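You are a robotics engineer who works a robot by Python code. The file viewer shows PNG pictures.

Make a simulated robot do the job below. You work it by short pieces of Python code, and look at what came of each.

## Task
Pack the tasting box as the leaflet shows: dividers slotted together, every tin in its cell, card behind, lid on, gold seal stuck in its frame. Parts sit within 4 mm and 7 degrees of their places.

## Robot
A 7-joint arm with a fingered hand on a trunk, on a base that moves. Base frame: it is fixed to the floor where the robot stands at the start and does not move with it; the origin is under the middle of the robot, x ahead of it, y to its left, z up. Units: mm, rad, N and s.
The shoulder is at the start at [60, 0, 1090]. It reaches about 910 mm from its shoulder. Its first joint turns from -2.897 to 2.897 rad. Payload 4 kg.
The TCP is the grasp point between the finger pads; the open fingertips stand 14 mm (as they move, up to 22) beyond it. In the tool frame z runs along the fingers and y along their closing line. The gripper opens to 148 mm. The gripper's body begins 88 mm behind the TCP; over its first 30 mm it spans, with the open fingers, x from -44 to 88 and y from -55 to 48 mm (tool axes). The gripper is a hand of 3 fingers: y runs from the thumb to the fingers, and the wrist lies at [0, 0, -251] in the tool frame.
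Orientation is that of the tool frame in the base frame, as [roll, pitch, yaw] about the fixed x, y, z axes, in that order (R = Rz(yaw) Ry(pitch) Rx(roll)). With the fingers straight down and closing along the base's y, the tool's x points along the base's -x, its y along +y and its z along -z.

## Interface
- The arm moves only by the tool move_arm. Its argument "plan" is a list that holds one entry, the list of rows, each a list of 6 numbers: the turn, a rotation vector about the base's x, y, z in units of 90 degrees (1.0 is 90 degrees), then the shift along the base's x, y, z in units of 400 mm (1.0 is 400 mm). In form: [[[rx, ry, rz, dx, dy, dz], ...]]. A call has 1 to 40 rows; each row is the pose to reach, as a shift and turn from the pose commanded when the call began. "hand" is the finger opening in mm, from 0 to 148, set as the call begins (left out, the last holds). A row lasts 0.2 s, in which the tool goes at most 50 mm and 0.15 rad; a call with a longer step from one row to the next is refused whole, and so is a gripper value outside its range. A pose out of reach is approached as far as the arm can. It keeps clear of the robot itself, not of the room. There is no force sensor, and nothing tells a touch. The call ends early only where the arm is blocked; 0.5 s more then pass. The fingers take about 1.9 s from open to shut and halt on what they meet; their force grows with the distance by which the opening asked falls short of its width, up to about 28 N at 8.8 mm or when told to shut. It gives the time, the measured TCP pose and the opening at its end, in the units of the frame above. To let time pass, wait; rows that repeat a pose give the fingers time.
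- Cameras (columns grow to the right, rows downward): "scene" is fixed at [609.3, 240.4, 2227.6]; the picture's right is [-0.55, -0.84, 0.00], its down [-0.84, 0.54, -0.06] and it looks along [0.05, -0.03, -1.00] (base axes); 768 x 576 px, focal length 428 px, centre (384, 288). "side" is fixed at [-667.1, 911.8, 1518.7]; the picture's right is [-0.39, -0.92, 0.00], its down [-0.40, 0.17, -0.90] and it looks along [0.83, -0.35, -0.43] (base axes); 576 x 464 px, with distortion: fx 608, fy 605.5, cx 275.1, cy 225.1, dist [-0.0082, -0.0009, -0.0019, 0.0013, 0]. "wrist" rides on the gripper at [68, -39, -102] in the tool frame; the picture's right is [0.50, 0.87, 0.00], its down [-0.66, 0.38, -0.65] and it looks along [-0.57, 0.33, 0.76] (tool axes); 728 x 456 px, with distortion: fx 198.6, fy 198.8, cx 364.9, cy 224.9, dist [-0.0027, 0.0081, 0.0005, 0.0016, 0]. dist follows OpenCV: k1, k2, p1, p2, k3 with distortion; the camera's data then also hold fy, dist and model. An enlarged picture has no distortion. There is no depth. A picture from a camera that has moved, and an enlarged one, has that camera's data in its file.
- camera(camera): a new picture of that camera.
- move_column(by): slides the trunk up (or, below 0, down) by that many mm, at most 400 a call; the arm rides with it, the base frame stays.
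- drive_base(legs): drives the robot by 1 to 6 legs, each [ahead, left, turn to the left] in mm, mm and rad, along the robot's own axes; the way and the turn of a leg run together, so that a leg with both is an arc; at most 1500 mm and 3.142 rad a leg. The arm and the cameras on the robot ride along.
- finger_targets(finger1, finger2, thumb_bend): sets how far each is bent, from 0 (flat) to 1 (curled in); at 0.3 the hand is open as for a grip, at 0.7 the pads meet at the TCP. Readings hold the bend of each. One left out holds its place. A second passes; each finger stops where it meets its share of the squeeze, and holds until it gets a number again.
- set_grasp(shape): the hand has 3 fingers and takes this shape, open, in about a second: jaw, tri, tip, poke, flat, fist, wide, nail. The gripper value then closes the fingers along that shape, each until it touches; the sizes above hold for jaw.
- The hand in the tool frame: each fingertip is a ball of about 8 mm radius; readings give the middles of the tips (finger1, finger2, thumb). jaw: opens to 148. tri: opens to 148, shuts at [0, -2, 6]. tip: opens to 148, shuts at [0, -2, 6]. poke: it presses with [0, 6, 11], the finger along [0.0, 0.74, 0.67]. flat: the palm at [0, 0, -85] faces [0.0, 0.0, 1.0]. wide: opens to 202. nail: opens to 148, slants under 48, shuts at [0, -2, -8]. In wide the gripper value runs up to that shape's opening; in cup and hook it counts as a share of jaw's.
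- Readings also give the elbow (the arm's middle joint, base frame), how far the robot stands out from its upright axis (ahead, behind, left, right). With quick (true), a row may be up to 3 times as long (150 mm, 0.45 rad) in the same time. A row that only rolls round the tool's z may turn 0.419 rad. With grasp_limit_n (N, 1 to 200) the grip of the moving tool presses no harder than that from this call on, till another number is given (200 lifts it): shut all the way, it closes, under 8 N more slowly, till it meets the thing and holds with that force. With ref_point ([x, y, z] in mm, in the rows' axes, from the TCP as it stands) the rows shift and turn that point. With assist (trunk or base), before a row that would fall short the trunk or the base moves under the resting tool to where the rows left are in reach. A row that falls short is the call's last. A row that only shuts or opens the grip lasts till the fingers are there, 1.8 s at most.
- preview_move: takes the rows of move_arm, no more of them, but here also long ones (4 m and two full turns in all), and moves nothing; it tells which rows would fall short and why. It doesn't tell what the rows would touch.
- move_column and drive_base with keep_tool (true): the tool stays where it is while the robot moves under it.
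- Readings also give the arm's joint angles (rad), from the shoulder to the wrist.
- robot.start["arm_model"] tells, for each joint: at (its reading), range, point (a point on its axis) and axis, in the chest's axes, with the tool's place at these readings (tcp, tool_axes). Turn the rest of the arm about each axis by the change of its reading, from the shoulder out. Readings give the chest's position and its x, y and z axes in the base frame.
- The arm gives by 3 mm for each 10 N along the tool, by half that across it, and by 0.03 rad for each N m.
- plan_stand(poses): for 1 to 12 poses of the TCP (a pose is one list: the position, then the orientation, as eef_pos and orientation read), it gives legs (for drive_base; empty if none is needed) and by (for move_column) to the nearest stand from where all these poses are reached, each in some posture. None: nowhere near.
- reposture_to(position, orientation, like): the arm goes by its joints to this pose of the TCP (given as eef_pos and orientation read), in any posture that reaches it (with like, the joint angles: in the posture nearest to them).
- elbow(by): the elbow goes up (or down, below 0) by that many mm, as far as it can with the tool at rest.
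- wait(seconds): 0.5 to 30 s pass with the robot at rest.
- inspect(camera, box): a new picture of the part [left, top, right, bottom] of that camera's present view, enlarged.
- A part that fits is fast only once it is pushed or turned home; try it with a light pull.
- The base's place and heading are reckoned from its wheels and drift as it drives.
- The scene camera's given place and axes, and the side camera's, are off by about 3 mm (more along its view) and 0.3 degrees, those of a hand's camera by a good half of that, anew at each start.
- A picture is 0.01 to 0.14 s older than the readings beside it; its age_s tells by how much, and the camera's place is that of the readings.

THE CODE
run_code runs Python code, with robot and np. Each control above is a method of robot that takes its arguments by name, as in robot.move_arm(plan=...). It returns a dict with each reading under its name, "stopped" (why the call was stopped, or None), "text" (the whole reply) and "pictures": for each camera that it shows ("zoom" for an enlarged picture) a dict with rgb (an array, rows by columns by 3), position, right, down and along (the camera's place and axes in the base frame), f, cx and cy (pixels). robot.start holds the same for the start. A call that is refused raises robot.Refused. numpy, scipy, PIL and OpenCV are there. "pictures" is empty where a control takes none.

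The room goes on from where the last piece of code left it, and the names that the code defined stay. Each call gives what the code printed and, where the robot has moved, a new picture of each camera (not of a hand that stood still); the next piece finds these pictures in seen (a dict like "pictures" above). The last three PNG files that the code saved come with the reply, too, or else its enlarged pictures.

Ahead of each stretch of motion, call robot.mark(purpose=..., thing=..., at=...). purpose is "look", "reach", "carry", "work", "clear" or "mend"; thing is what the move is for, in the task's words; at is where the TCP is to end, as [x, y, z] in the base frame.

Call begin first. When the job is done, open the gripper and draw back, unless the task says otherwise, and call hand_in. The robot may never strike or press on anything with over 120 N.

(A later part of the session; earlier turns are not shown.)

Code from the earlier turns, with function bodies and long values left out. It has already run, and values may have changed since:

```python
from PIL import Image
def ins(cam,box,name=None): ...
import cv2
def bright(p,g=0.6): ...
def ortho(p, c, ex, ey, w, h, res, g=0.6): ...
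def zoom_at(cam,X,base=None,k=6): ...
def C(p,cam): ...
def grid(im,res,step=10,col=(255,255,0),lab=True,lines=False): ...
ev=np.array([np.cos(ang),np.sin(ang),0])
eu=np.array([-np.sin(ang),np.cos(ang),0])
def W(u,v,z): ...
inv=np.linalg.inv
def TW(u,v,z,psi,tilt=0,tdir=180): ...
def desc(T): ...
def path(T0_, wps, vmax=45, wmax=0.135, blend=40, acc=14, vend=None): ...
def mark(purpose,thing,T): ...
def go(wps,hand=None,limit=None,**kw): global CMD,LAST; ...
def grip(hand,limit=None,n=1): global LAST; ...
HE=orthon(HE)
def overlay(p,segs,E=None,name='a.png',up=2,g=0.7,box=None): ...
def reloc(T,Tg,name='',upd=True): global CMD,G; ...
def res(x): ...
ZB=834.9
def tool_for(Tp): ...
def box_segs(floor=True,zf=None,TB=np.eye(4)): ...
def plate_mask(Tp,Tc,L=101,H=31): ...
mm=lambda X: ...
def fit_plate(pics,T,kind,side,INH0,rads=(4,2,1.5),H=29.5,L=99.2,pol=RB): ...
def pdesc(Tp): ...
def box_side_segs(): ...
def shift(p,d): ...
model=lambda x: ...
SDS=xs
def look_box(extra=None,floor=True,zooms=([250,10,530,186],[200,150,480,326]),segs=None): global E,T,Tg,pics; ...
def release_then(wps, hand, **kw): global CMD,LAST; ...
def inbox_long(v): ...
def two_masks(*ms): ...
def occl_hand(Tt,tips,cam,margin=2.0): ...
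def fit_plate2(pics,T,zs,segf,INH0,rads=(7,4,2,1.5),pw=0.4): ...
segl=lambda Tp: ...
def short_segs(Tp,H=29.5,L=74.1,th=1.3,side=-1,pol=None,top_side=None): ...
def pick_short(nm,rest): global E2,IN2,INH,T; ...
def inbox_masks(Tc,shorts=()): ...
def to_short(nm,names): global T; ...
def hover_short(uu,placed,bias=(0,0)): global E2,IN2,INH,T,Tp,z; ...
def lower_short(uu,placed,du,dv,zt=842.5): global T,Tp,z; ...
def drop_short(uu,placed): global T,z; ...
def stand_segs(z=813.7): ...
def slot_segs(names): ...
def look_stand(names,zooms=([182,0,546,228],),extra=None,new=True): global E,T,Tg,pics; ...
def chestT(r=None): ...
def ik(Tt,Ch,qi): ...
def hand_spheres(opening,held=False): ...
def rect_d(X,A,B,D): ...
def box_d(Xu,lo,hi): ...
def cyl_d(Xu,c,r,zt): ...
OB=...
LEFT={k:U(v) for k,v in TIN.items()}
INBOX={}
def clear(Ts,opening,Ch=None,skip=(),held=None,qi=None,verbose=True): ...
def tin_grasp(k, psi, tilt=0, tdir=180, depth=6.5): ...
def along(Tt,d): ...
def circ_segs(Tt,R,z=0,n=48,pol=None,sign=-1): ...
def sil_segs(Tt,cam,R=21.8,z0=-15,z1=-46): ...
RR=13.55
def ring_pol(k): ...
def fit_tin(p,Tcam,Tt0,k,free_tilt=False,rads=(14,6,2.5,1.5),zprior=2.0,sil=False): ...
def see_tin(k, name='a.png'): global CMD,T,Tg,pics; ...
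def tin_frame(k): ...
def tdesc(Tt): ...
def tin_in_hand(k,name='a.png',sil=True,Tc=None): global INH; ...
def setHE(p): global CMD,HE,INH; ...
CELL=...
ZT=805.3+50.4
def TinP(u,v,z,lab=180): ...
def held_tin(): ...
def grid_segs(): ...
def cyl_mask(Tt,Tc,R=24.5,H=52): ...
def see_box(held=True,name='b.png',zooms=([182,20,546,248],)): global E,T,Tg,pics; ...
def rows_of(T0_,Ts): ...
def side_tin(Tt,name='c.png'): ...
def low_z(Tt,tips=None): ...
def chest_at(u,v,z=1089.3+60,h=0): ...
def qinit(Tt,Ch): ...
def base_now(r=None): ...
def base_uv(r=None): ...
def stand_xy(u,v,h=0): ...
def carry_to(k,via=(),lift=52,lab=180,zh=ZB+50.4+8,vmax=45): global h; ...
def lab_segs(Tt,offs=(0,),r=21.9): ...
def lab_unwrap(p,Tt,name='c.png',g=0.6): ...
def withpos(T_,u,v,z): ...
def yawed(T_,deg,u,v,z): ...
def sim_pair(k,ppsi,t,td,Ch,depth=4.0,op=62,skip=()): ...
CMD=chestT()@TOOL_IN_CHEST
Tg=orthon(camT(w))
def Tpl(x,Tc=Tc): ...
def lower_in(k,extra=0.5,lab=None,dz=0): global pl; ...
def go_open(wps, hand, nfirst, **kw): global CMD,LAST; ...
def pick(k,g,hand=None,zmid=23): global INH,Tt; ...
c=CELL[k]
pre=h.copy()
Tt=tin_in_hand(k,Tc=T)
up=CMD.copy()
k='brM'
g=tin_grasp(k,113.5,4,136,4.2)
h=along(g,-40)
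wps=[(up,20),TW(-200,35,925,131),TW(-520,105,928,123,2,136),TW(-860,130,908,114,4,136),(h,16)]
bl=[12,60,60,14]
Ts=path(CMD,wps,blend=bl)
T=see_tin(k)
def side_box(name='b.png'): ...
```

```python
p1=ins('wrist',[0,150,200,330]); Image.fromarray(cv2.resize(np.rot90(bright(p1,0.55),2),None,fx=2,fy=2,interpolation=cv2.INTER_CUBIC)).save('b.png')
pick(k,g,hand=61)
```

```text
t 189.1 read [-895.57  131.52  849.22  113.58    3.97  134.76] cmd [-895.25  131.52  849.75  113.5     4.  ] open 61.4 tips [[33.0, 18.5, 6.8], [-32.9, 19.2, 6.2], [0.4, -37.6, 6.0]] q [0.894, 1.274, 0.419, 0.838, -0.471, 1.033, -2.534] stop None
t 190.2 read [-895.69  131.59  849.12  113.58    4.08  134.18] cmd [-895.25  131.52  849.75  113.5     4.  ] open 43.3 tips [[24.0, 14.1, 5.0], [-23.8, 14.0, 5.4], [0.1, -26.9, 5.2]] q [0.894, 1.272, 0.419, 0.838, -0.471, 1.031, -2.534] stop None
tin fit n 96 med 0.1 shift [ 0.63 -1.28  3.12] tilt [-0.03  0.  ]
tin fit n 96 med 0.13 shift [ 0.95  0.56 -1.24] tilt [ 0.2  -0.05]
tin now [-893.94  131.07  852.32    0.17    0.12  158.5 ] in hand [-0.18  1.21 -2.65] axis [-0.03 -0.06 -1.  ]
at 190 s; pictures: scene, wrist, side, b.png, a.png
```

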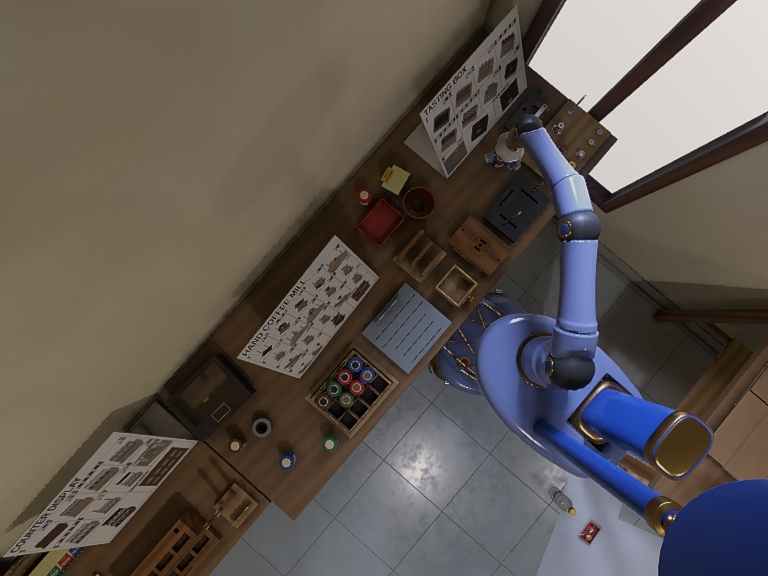

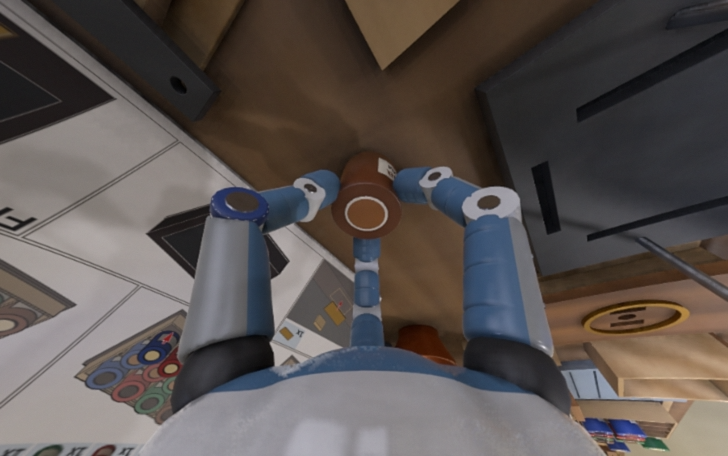

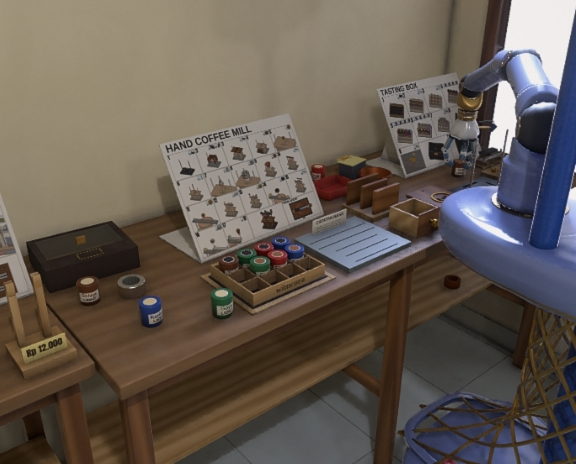

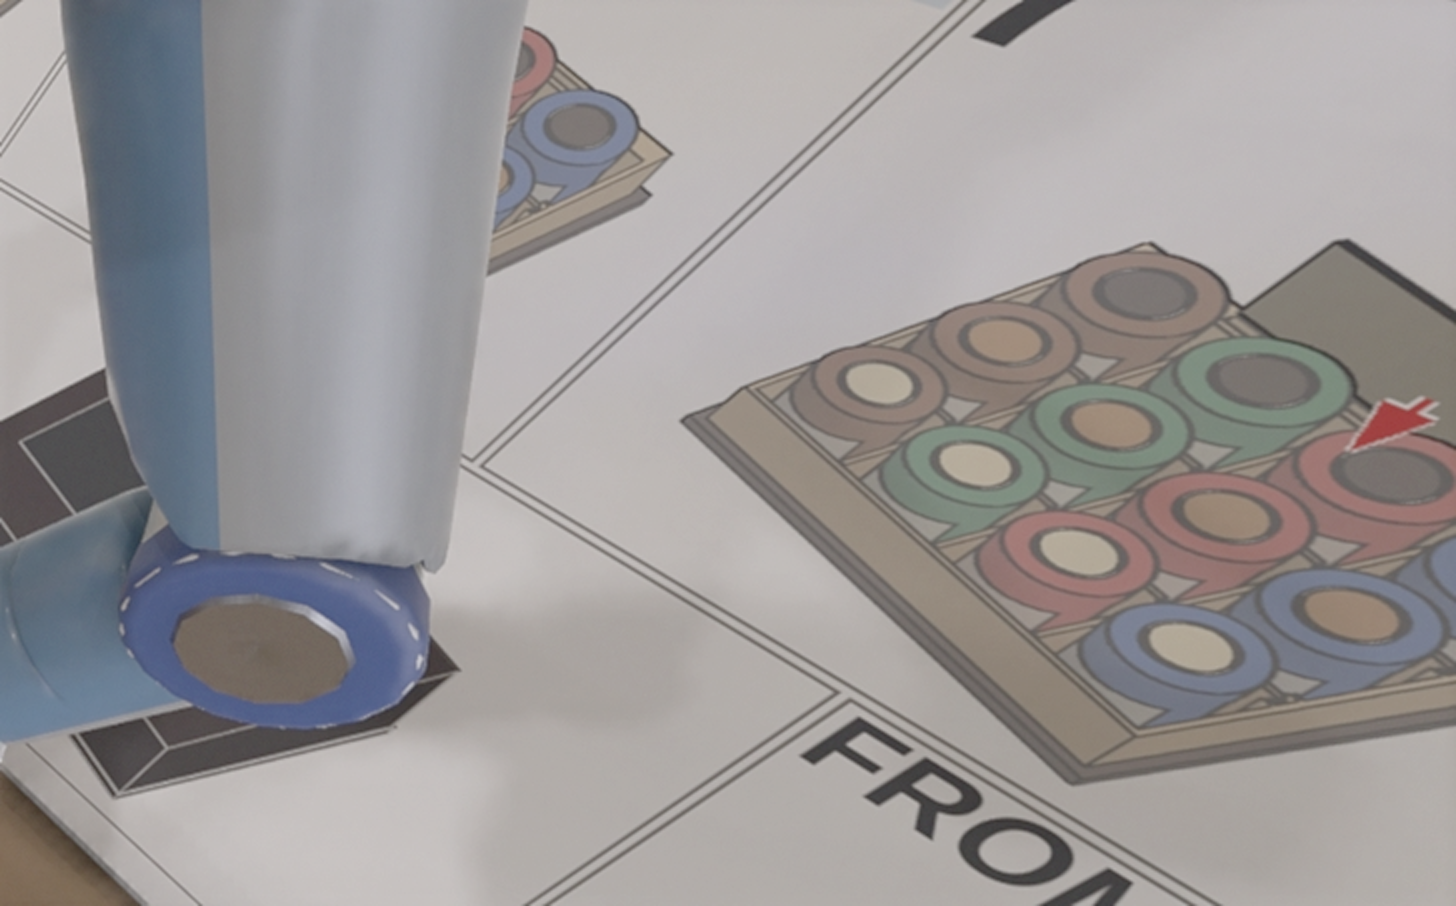

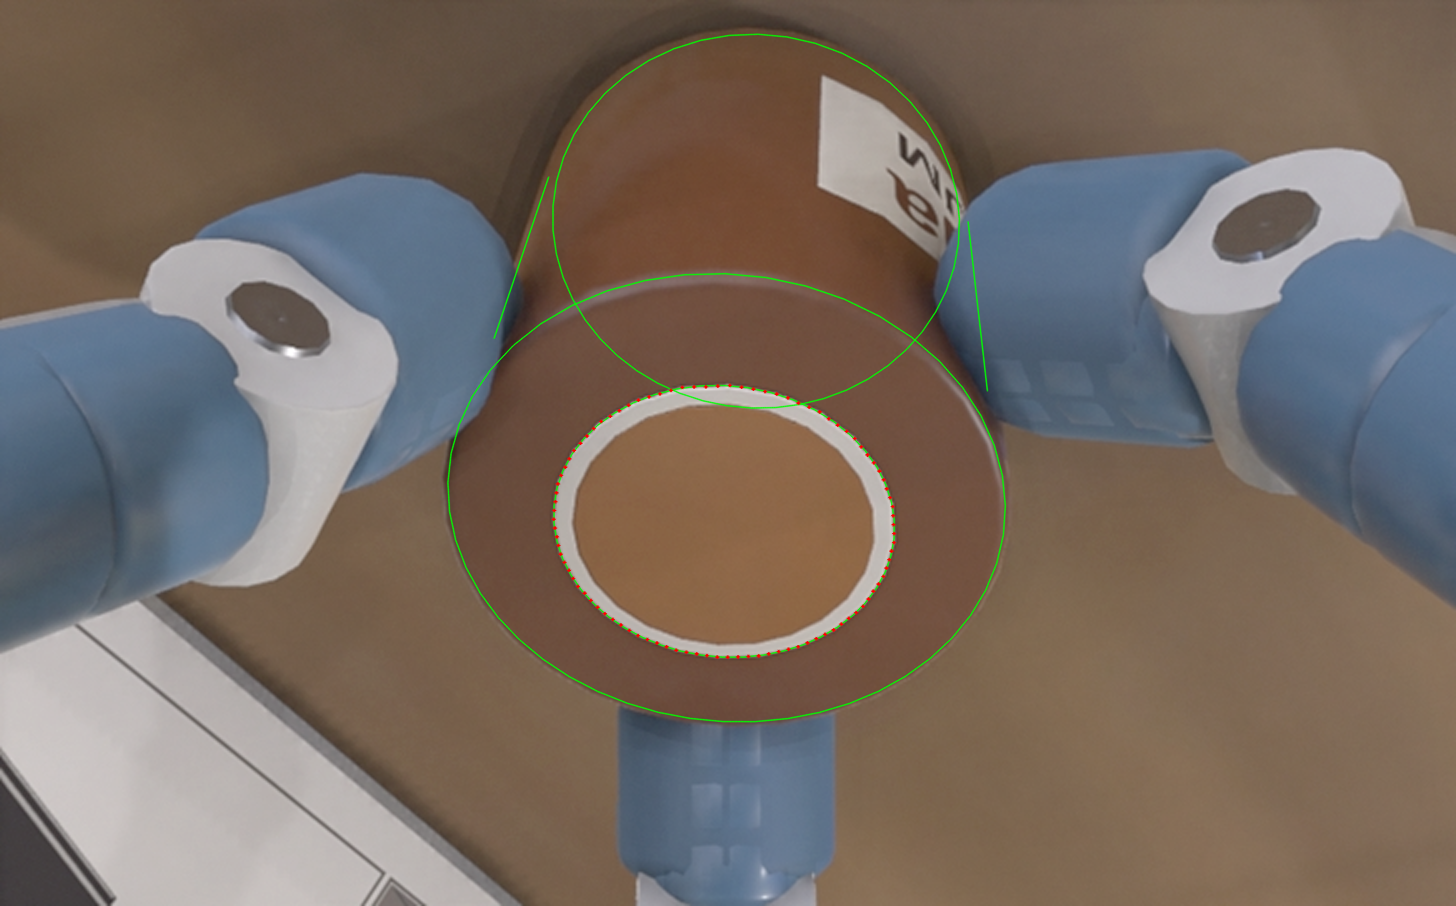

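```python
LEFT.pop(k,None); c=CELL[k]; h=tool_for(TinP(c[0]-3.5,c[1]+2,ZB+50.4+27,180)); pre=h.copy(); pre[2,3]=925
wps=[(withpos(CMD,-885,130,905),30),yawed(CMD,3,-680,120,950),yawed(CMD,10,-450,70,955),yawed(CMD,19,-60,8,936),pre,(h,16)]
bl=[25,60,60,40,10]
Ts=path(CMD,wps,blend=bl); clear(Ts,43,held=held_tin()); print(desc(h),len(Ts))
mark('carry','brown medium tin',tool_for(TinP(*CELL[k],ZT)))
go(wps,blend=bl)
T=see_box(); Tt=tin_in_hand(k,Tc=T)
```

```text
ik err 0.0 q4 min 0.87 q7 -2.71 -1.31 [((8.2, 26, 81), 'grM'), ((9.4, 26, 83), 'brD'), ((10.9, 0, 85), 'table'), ((18.4, 13, 82), 'rack'), ((25.0, 23, 83), 'grD'), ((25.3, 26, 79), 'box'), ((26.7, 22, 83), 'rdM'), ((28.5, 22, 83), 'rdD')]
[ 71.76   2.7  909.73 134.99   3.97 160.42] 27
t 196.1 read [ 70.12   3.22 908.62 134.78   4.   154.9 ] cmd [ 71.76   2.7  909.73 134.99   3.97] open 42.6 tips [[23.0, 13.3, 5.2], [-23.8, 14.0, 5.4], [0.1, -26.9, 5.2]] q [-0.824, 1.178, 0.511, 0.874, -0.581, 1.196, -1.096] stop None
edgefit n [212, 202] med 0.243
tool [ 73.14  -1.98 907.32 134.99   3.96 159.81] minus cmd [ 1.38 -4.68 -2.41 -0.  ]
tin fit n 96 med 0.1 shift [-0.89  0.47  1.4 ] tilt [-0.02  0.05]
tin fit n 96 med 0.12 shift [ 1.2   0.23 -1.42] tilt [0.27 0.7 ]
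tin now [ 74.49  -2.18 909.87   0.3   -0.67 180.  ] in hand [-0.89  0.94 -2.59] axis [-0.02 -0.05 -1.  ]
at 196 s; pictures: scene, wrist, side, b.png, a.png
```

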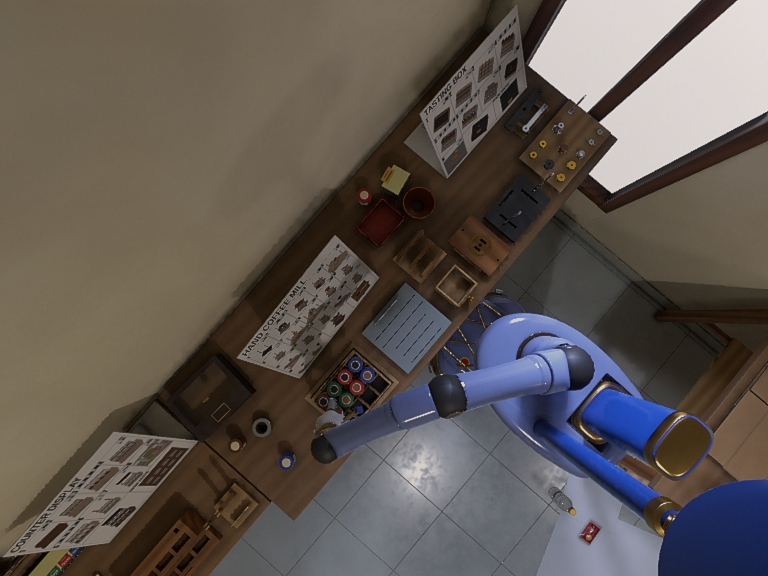

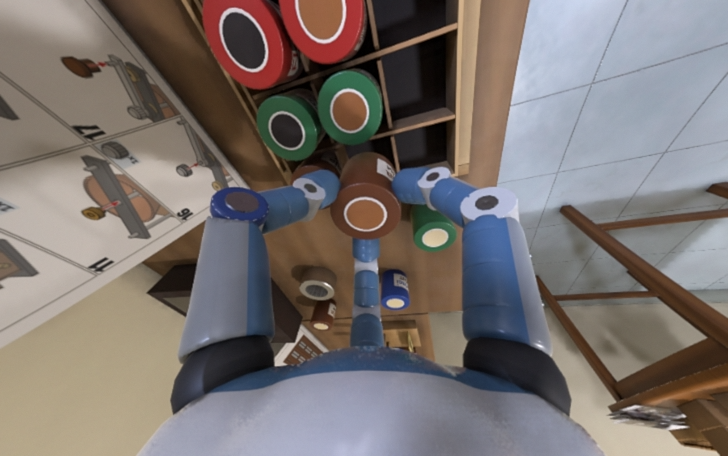

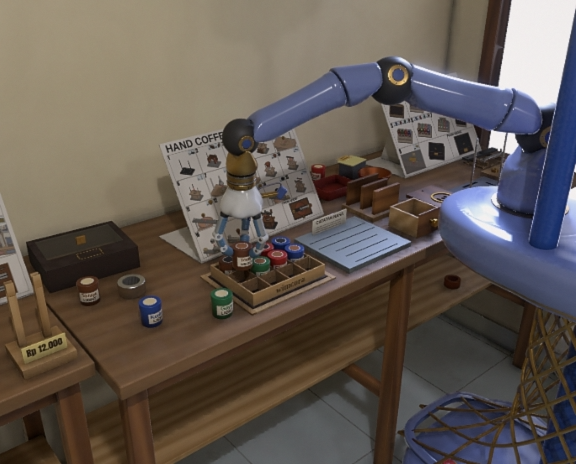

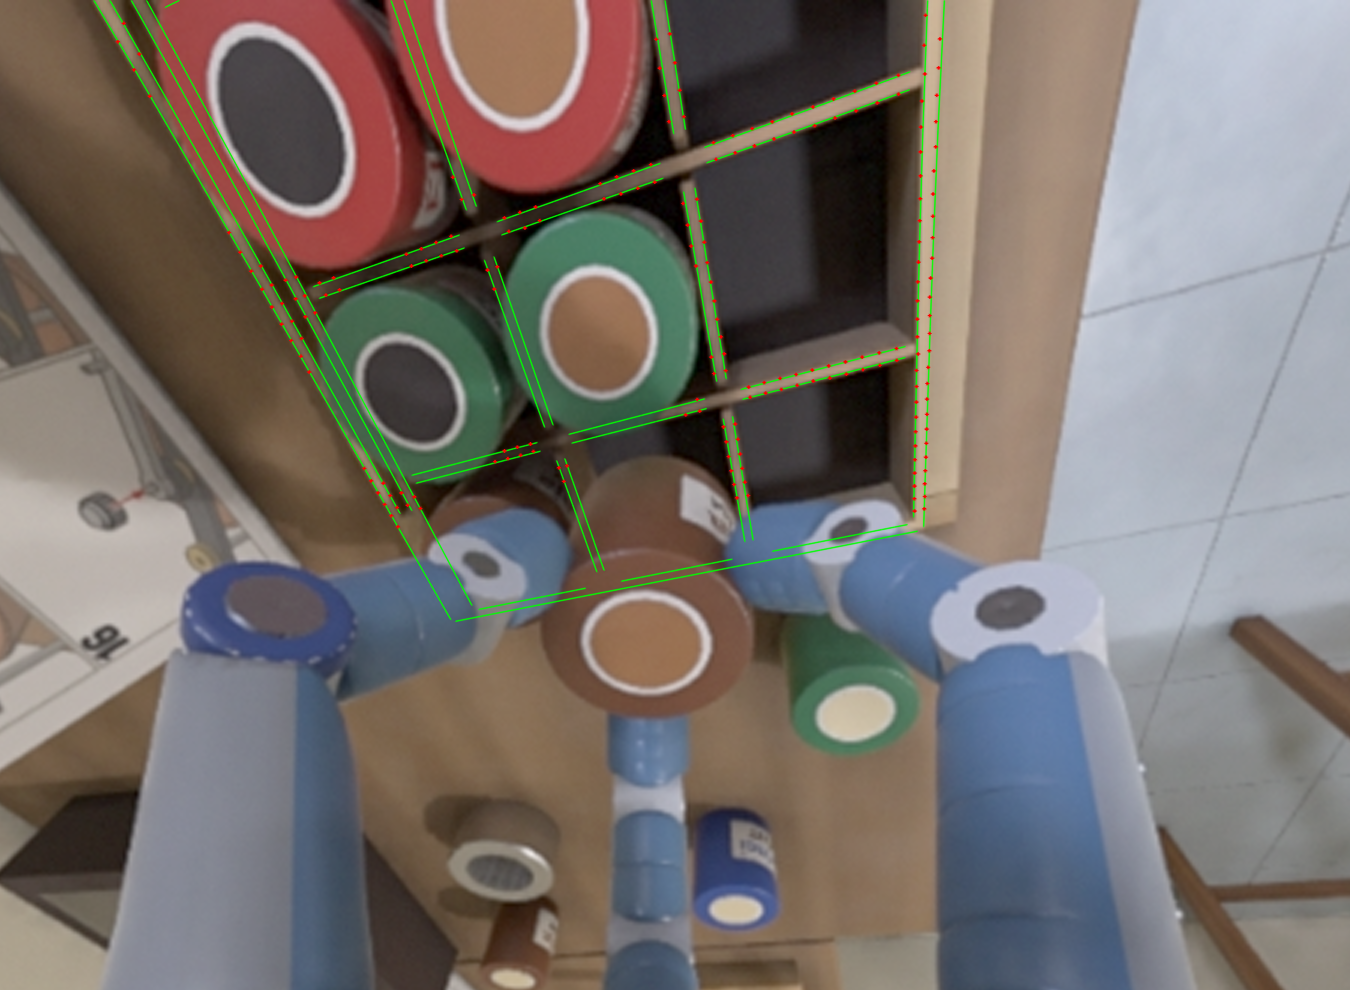

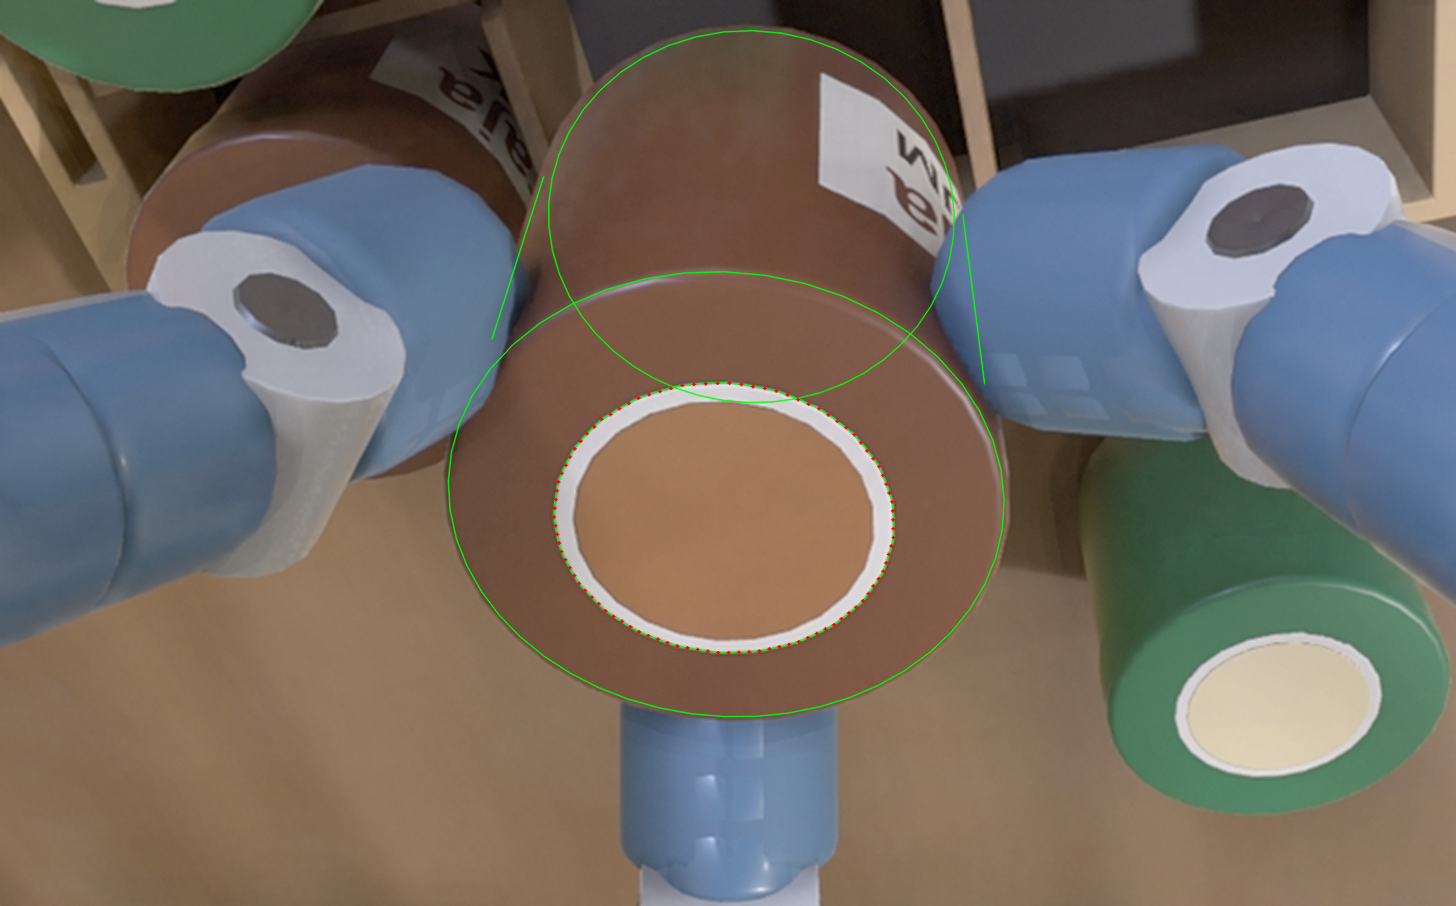

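```python
reloc(T,Tg,'over cell brM')
lower_in(k,extra=1.0)
T=see_box(); Tt=tin_in_hand(k,Tc=T); print(low_z(T@inv(HE)))
z=side_tin(Tt)
```

```text
vision [ 73.14  -1.98 907.32 134.99   3.96 159.81] | minus cmd [ 1.38 -4.68 -2.41 -0.  ]
lift 1.0
t 197.5 read [ 75.82   1.68 856.34 134.8    3.08 160.14] cmd [ 74.96  -0.03 854.14 134.99   3.22] open 43.0 tips [[23.0, 13.3, 5.2], [-24.0, 12.8, 5.3], [0.1, -26.9, 5.2]] q [-0.833, 1.276, 0.496, 0.834, -0.59, 1.127, -1.107] stop None
edgefit n [138, 125] med 0.249
tool [ 76.22   0.93 854.43 135.08   3.26 159.39] minus cmd [1.26 0.96 0.29 0.09]
tin fit n 96 med 0.04 shift [-1.03  0.08  0.91] tilt [-1.43  0.02]
tin fit n 96 med 0.13 shift [ 0.73  0.04 -0.75] tilt [-0.42 -0.09]
tin now [ 77.25   0.89 857.14  -0.33   0.09 180.08] in hand [-0.77  0.62 -2.73] axis [-0.02 -0.06 -1.  ]
[848.01 849.04 850.63]
at 197 s; pictures: scene, wrist, side, b.png, a.png, c.png
```

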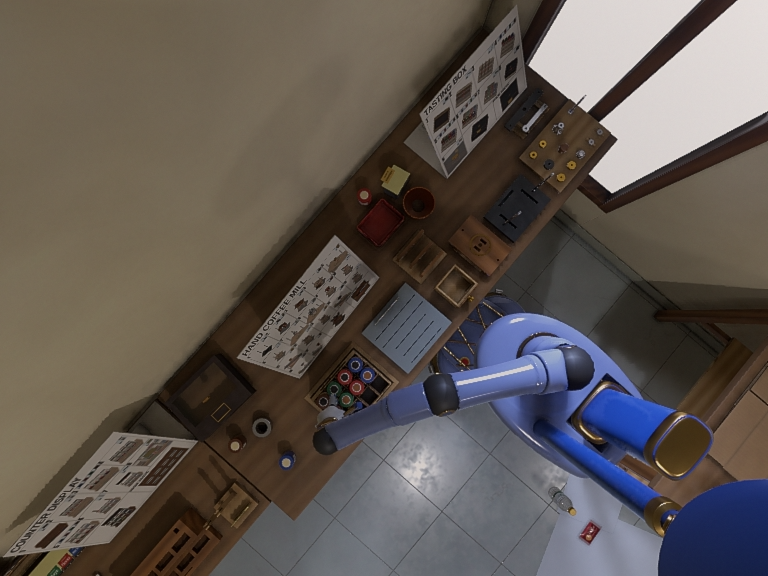

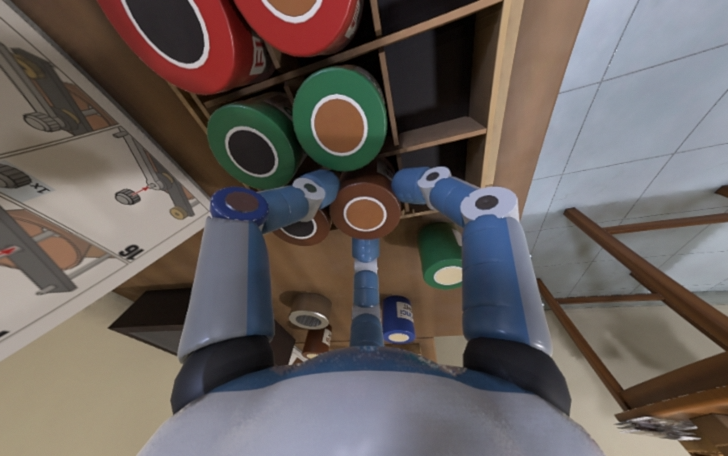

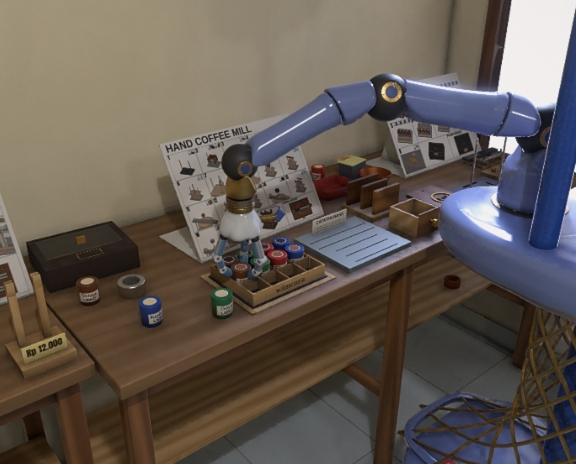

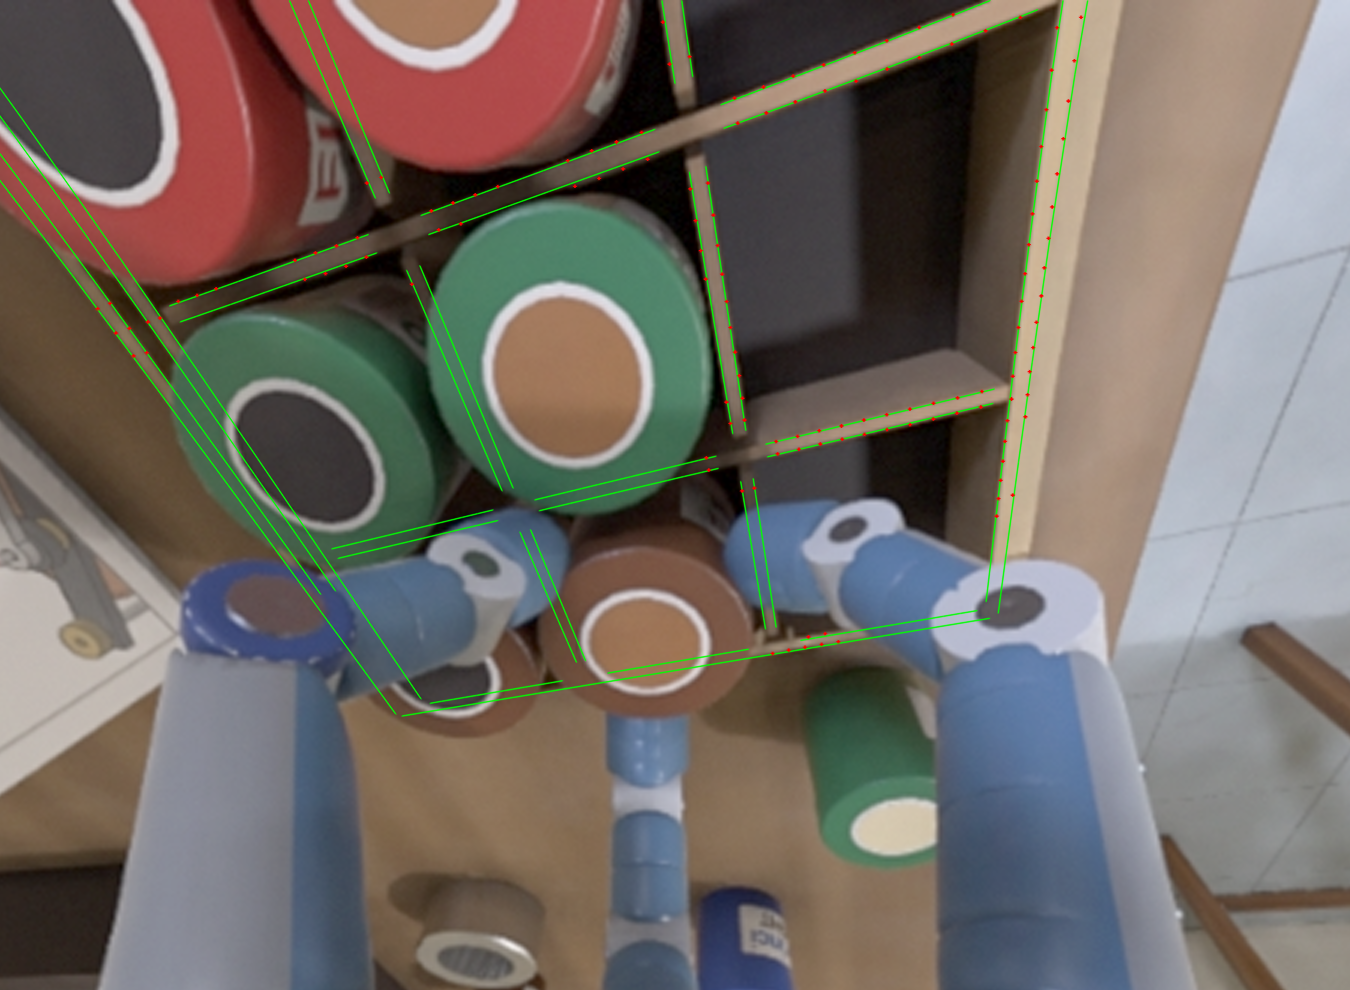

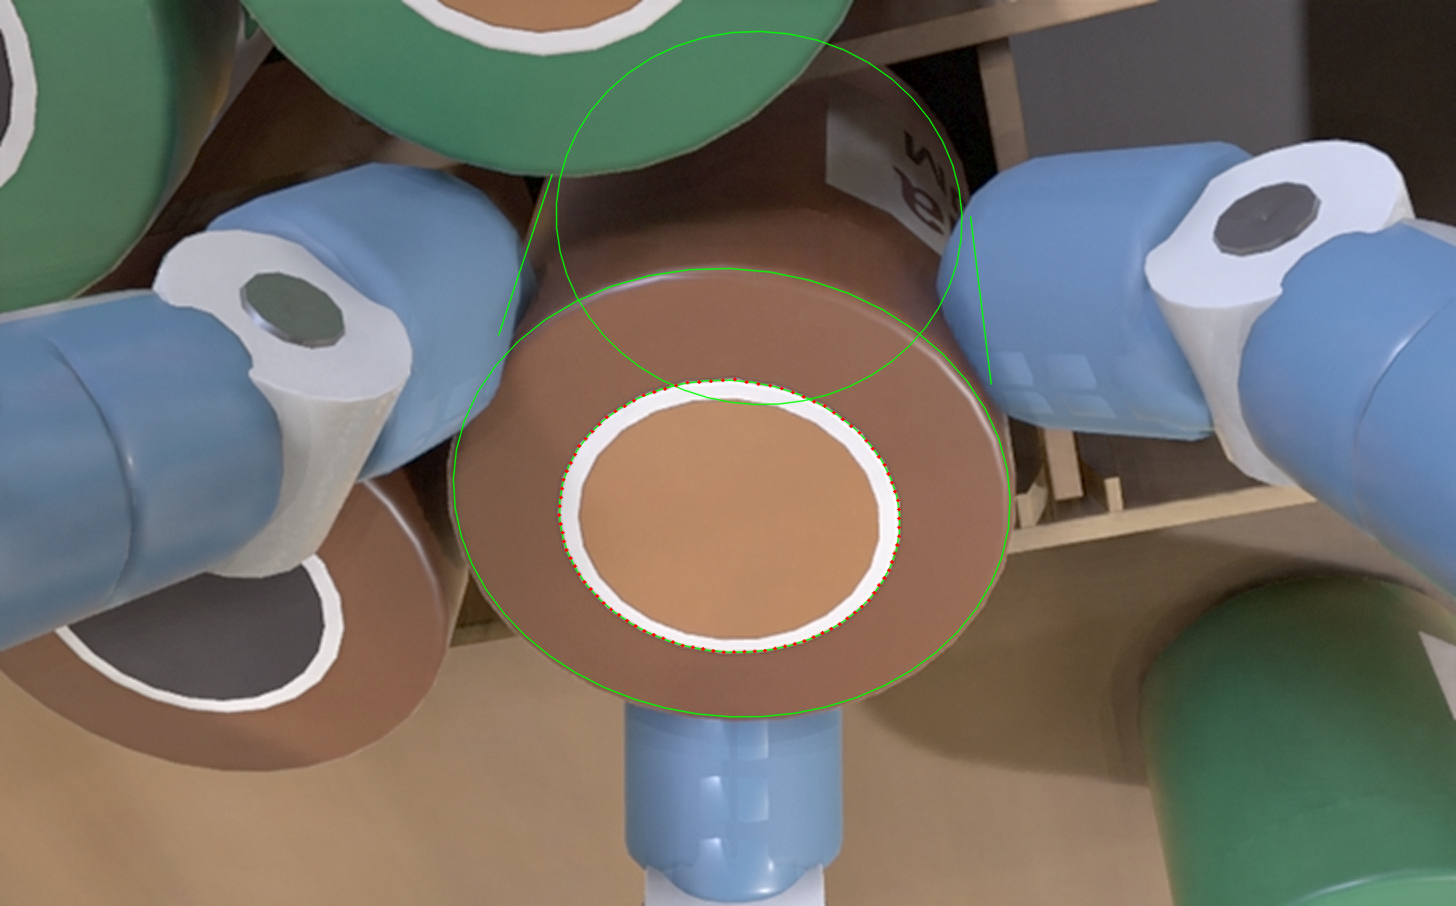

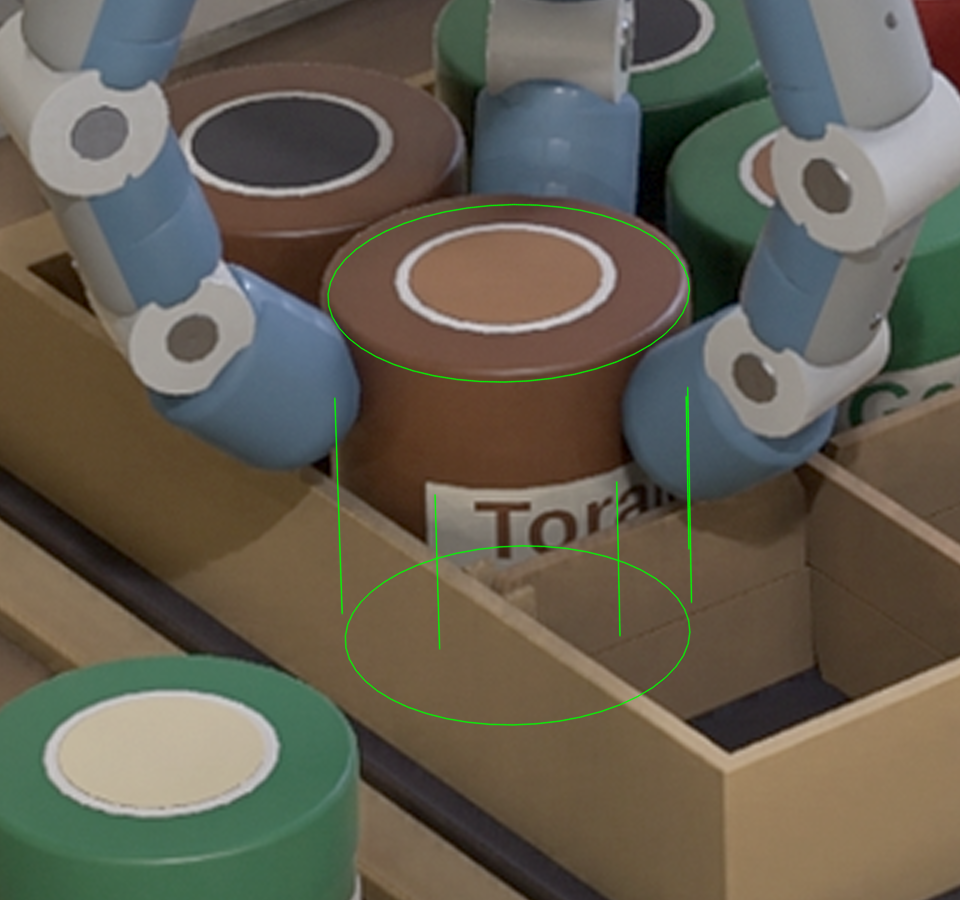

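```python
INBOX[k]=CELL[k]; reloc(T,Tg,'placed brM')
z=C(zoom_at('scene',W(-530,350,840),k=6),'scene')
im=ortho(z,W(-530,350,832),-eu,-ev,300,260,0.3); Image.fromarray(grid(im,0.3,10)).save('a.png')
z2=C(zoom_at('side',W(-530,340,840),k=6),'side')
def boxs(lo,hi):
    P=[W(u,v,hi[2]) for u,v in ((lo[0],lo[1]),(hi[0],lo[1]),(hi[0],hi[1]),(lo[0],hi[1]))]; return [(P[i],P[(i+1)%4]) for i in range(4)]
overlay(z2,boxs((-545,240,800),(-412,345,832))+boxs((-655,303,800),(-565,388,861))+circ_segs(tin_frame('rdL'),RR),None,'b.png',up=2)
Ch=chestT()
for pp in (115,125,135,145,155,15,0,30):
    sim_pair('rdL',pp,19.5,178,Ch,op=58)
```

```text
vision [ 76.22   0.93 854.43 135.08   3.26 159.39] | minus cmd [1.26 0.96 0.29 0.09]
rdL place psi 115 lean 19.5 178 | grasp: ik err 0.0 q4 min 0.55 q7 -0.67 -0.67 [((-4.6, 2, 41), 'tray'), ((15.3, 2, 44), 'table'), ((16.7, 2, 34), 'pad')]
      place lift 11.7 ik err 0.0 q4 min 1.88 q7 -1.56 -1.56 [((2.7, 0, 38), 'blM'), ((8.3, 0, 29), 'rdM'), ((9.8, 0, 28), 'grM')]
rdL place psi 125 lean 19.5 178 | grasp: ik err 0.0 q4 min 0.54 q7 -0.84 -0.84 [((-0.6, 2, 41), 'tray'), ((9.4, 2, 34), 'pad'), ((15.9, 2, 44), 'table')]
      place lift 11.3 ik err 0.0 q4 min 1.88 q7 -1.74 -1.74 [((-0.9, 0, 38), 'blM'), ((6.8, 0, 44), 'rdM'), ((11.8, 0, 28), 'grM')]
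rdL place psi 135 lean 19.5 178 | grasp: ik err 0.0 q4 min 0.54 q7 -1.02 -1.02 [((3.8, 2, 34), 'pad'), ((4.5, 2, 39), 'tray'), ((17.2, 2, 44), 'table')]
      place lift 10.4 ik err 0.0 q4 min 1.88 q7 -1.91 -1.91 [((-2.1, 0, 38), 'blM'), ((1.6, 0, 44), 'rdM'), ((15.1, 0, 28), 'grM')]
rdL place psi 145 lean 19.5 178 | grasp: ik err 0.0 q4 min 0.54 q7 -1.19 -1.19 [((0.4, 2, 36), 'pad'), ((2.3, 2, 9), 'tray'), ((17.2, 2, 14), 'table')]
      place lift 10.4 ik err 0.0 q4 min 1.88 q7 -2.09 -2.09 [((-3.5, 0, 44), 'rdM'), ((-1.0, 0, 39), 'blM'), ((19.6, 0, 29), 'grM')]
rdL place psi 155 lean 19.5 178 | grasp: ik err 0.0 q4 min 0.54 q7 -1.37 -1.36 [((-3.6, 2, 9), 'tray'), ((-1.4, 2, 36), 'pad'), ((15.9, 2, 14), 'table')]
      place lift 11.3 ik err 0.0 q4 min 1.88 q7 -2.26 -2.26 [((-8.2, 0, 43), 'rdM'), ((3.0, 0, 39), 'blM'), ((24.6, 0, 29), 'grM')]
rdL place psi 15 lean 19.5 178 | grasp: ik err 0.0 q4 min 0.54 q7 1.08 1.08 [((0.5, 2, 24), 'tray'), ((2.0, 2, 21), 'pad'), ((17.2, 2, 29), 'table')]
      place lift 10.4 ik err 0.0 q4 min 1.88 q7 0.19 0.19 [((-10.9, 0, 24), 'blM'), ((1.6, 0, 29), 'rdM'), ((15.1, 0, 13), 'grM')]
rdL place psi 0 lean 19.5 178 | grasp: ik err 0.0 q4 min 0.54 q7 1.34 1.34 [((-7.2, 2, 26), 'tray'), ((11.7, 2, 19), 'pad'), ((15.5, 2, 29), 'table')]
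      place lift 11.5 ik err 0.0 q4 min 1.88 q7 0.45 0.45 [((-5.4, 0, 24), 'blM'), ((9.4, 0, 29), 'rdM'), ((10.6, 0, 13), 'grM')]
rdL place psi 30 lean 19.5 178 | grasp: ik err 0.0 q4 min 0.54 q7 0.81 0.82 [((-3.8, 2, 22), 'pad'), ((3.7, 2, 39), 'tray'), ((16.5, 2, 44), 'table')]
      place lift 10.9 ik err 0.0 q4 min 1.88 q7 -0.07 -0.07 [((-6.6, 0, 28), 'rdM'), ((-5.8, 0, 24), 'blM'), ((22.1, 0, 14), 'grM')]
at 197 s; pictures: a.png, b.png
```

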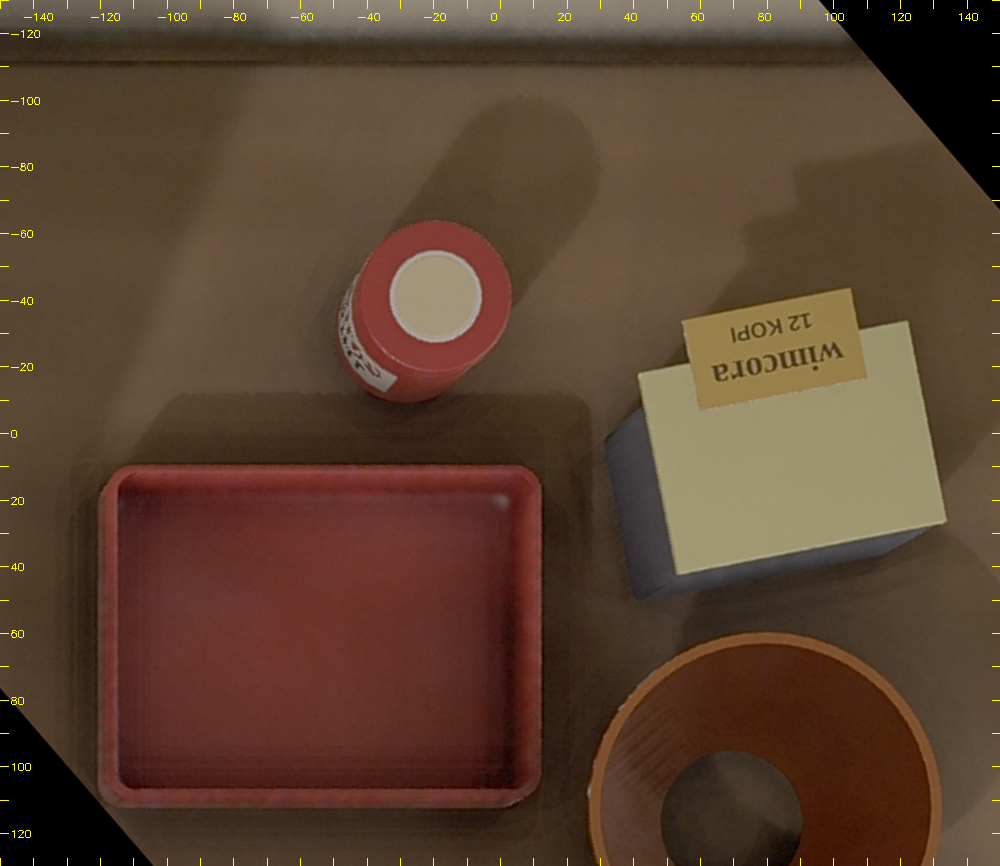

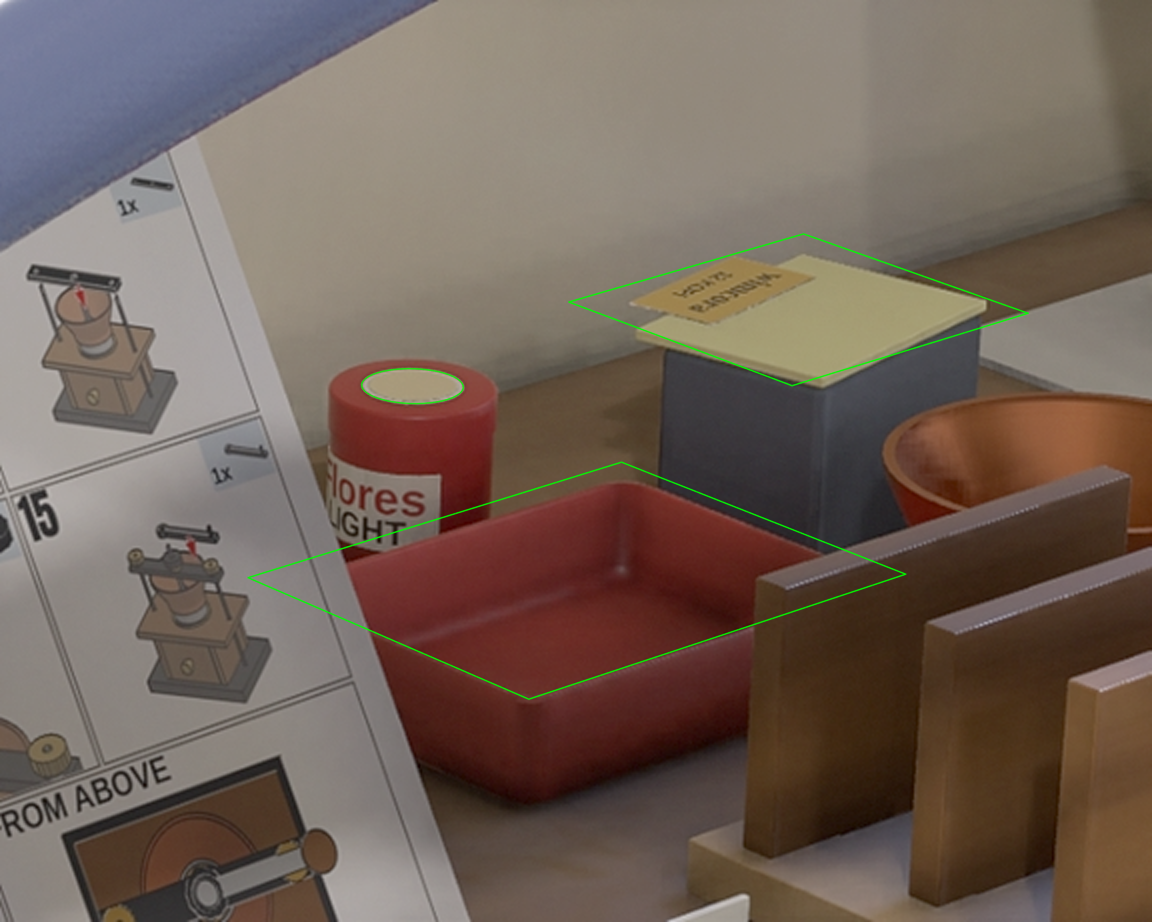

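```python
OB['tray']=lambda X:box_d(X,(-543,238,800),(-410,342,831))
up=CMD.copy(); up[2,3]+=34
k='rdL'; g=tin_grasp(k,50,18.5,178,3.8); h=along(g,-42)
wps=[(up,20),TW(-200,30,928,110,5,170),TW(-460,120,945,75,12,178),TW(-500,335,915,52,18,178),(h,18)]; bl=[12,60,70,20]
Ts=path(CMD,wps,blend=bl); clear(Ts+[along(g,-20),g],58,skip=('brM',k)); print(len(Ts))
print(robot.preview_move(plan=[rows_of(CMD,Ts+[g])])['text'][:100])
mark('clear','brown medium tin',up); grip(50)
mark('reach','red light tin',g)
go(wps,blend=bl)
T=see_tin(k); reloc(T,Tg,'hover rdL')
side_box()
```

```text
ik err 0.0 q4 min 0.46 q7 -1.31 -0.96 [((1.3, 0, 44), 'grD'), ((2.6, 0, 44), 'brD'), ((4.2, 0, 44), 'grM'), ((5.8, 25, 34), 'pad'), ((6.7, 25, 41), 'tray'), ((11.8, 0, 14), 'box'), ((17.9, 25, 44), 'table'), ((25.8, 3, 44), 'rdD'), ((26.4, 16, 14), 'rack'), ((27.7, 3, 44), 'rdM')]
24
every row is in reach
fingertips at the last pose, as now bent (base frame): [[953.0, 83.0, 836.0], 
t 198.8 read [ 77.51   2.53 854.68 134.8    3.08 160.14] cmd [ 76.22   0.93 854.43 135.08   3.26] open 49.9 tips [[27.4, 16.0, 5.0], [-28.0, 16.0, 6.3], [0.0, -32.7, 5.1]] q [-0.833, 1.278, 0.496, 0.834, -0.59, 1.127, -1.107] stop None
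t 204.1 read [-505.06  372.94  880.38   50.1    18.31  178.71] cmd [-506.55  372.01  881.72   50.     18.5 ] open 51.3 tips [[27.4, 16.0, 5.0], [-28.0, 16.0, 6.3], [-0.2, -33.3, 4.6]] q [0.147, 1.288, 0.244, 0.689, -0.267, 0.866, -0.86] stop None
tin fit n 96 med 0.06 shift [ 1.7  -4.62 -0.03] tilt [-0.   -1.35]
tin fit n 96 med 0.12 shift [ 0.09  1.11 -0.7 ] tilt [-0.06  0.96]
tin offset [ 1.8  -3.51 -0.74]
vision [-508.35  375.52  882.45   50.     18.5   178.  ] | minus cmd [-1.8   3.51  0.74  0.  ]
at 204 s; pictures: scene, wrist, side, a.png, b.png
```

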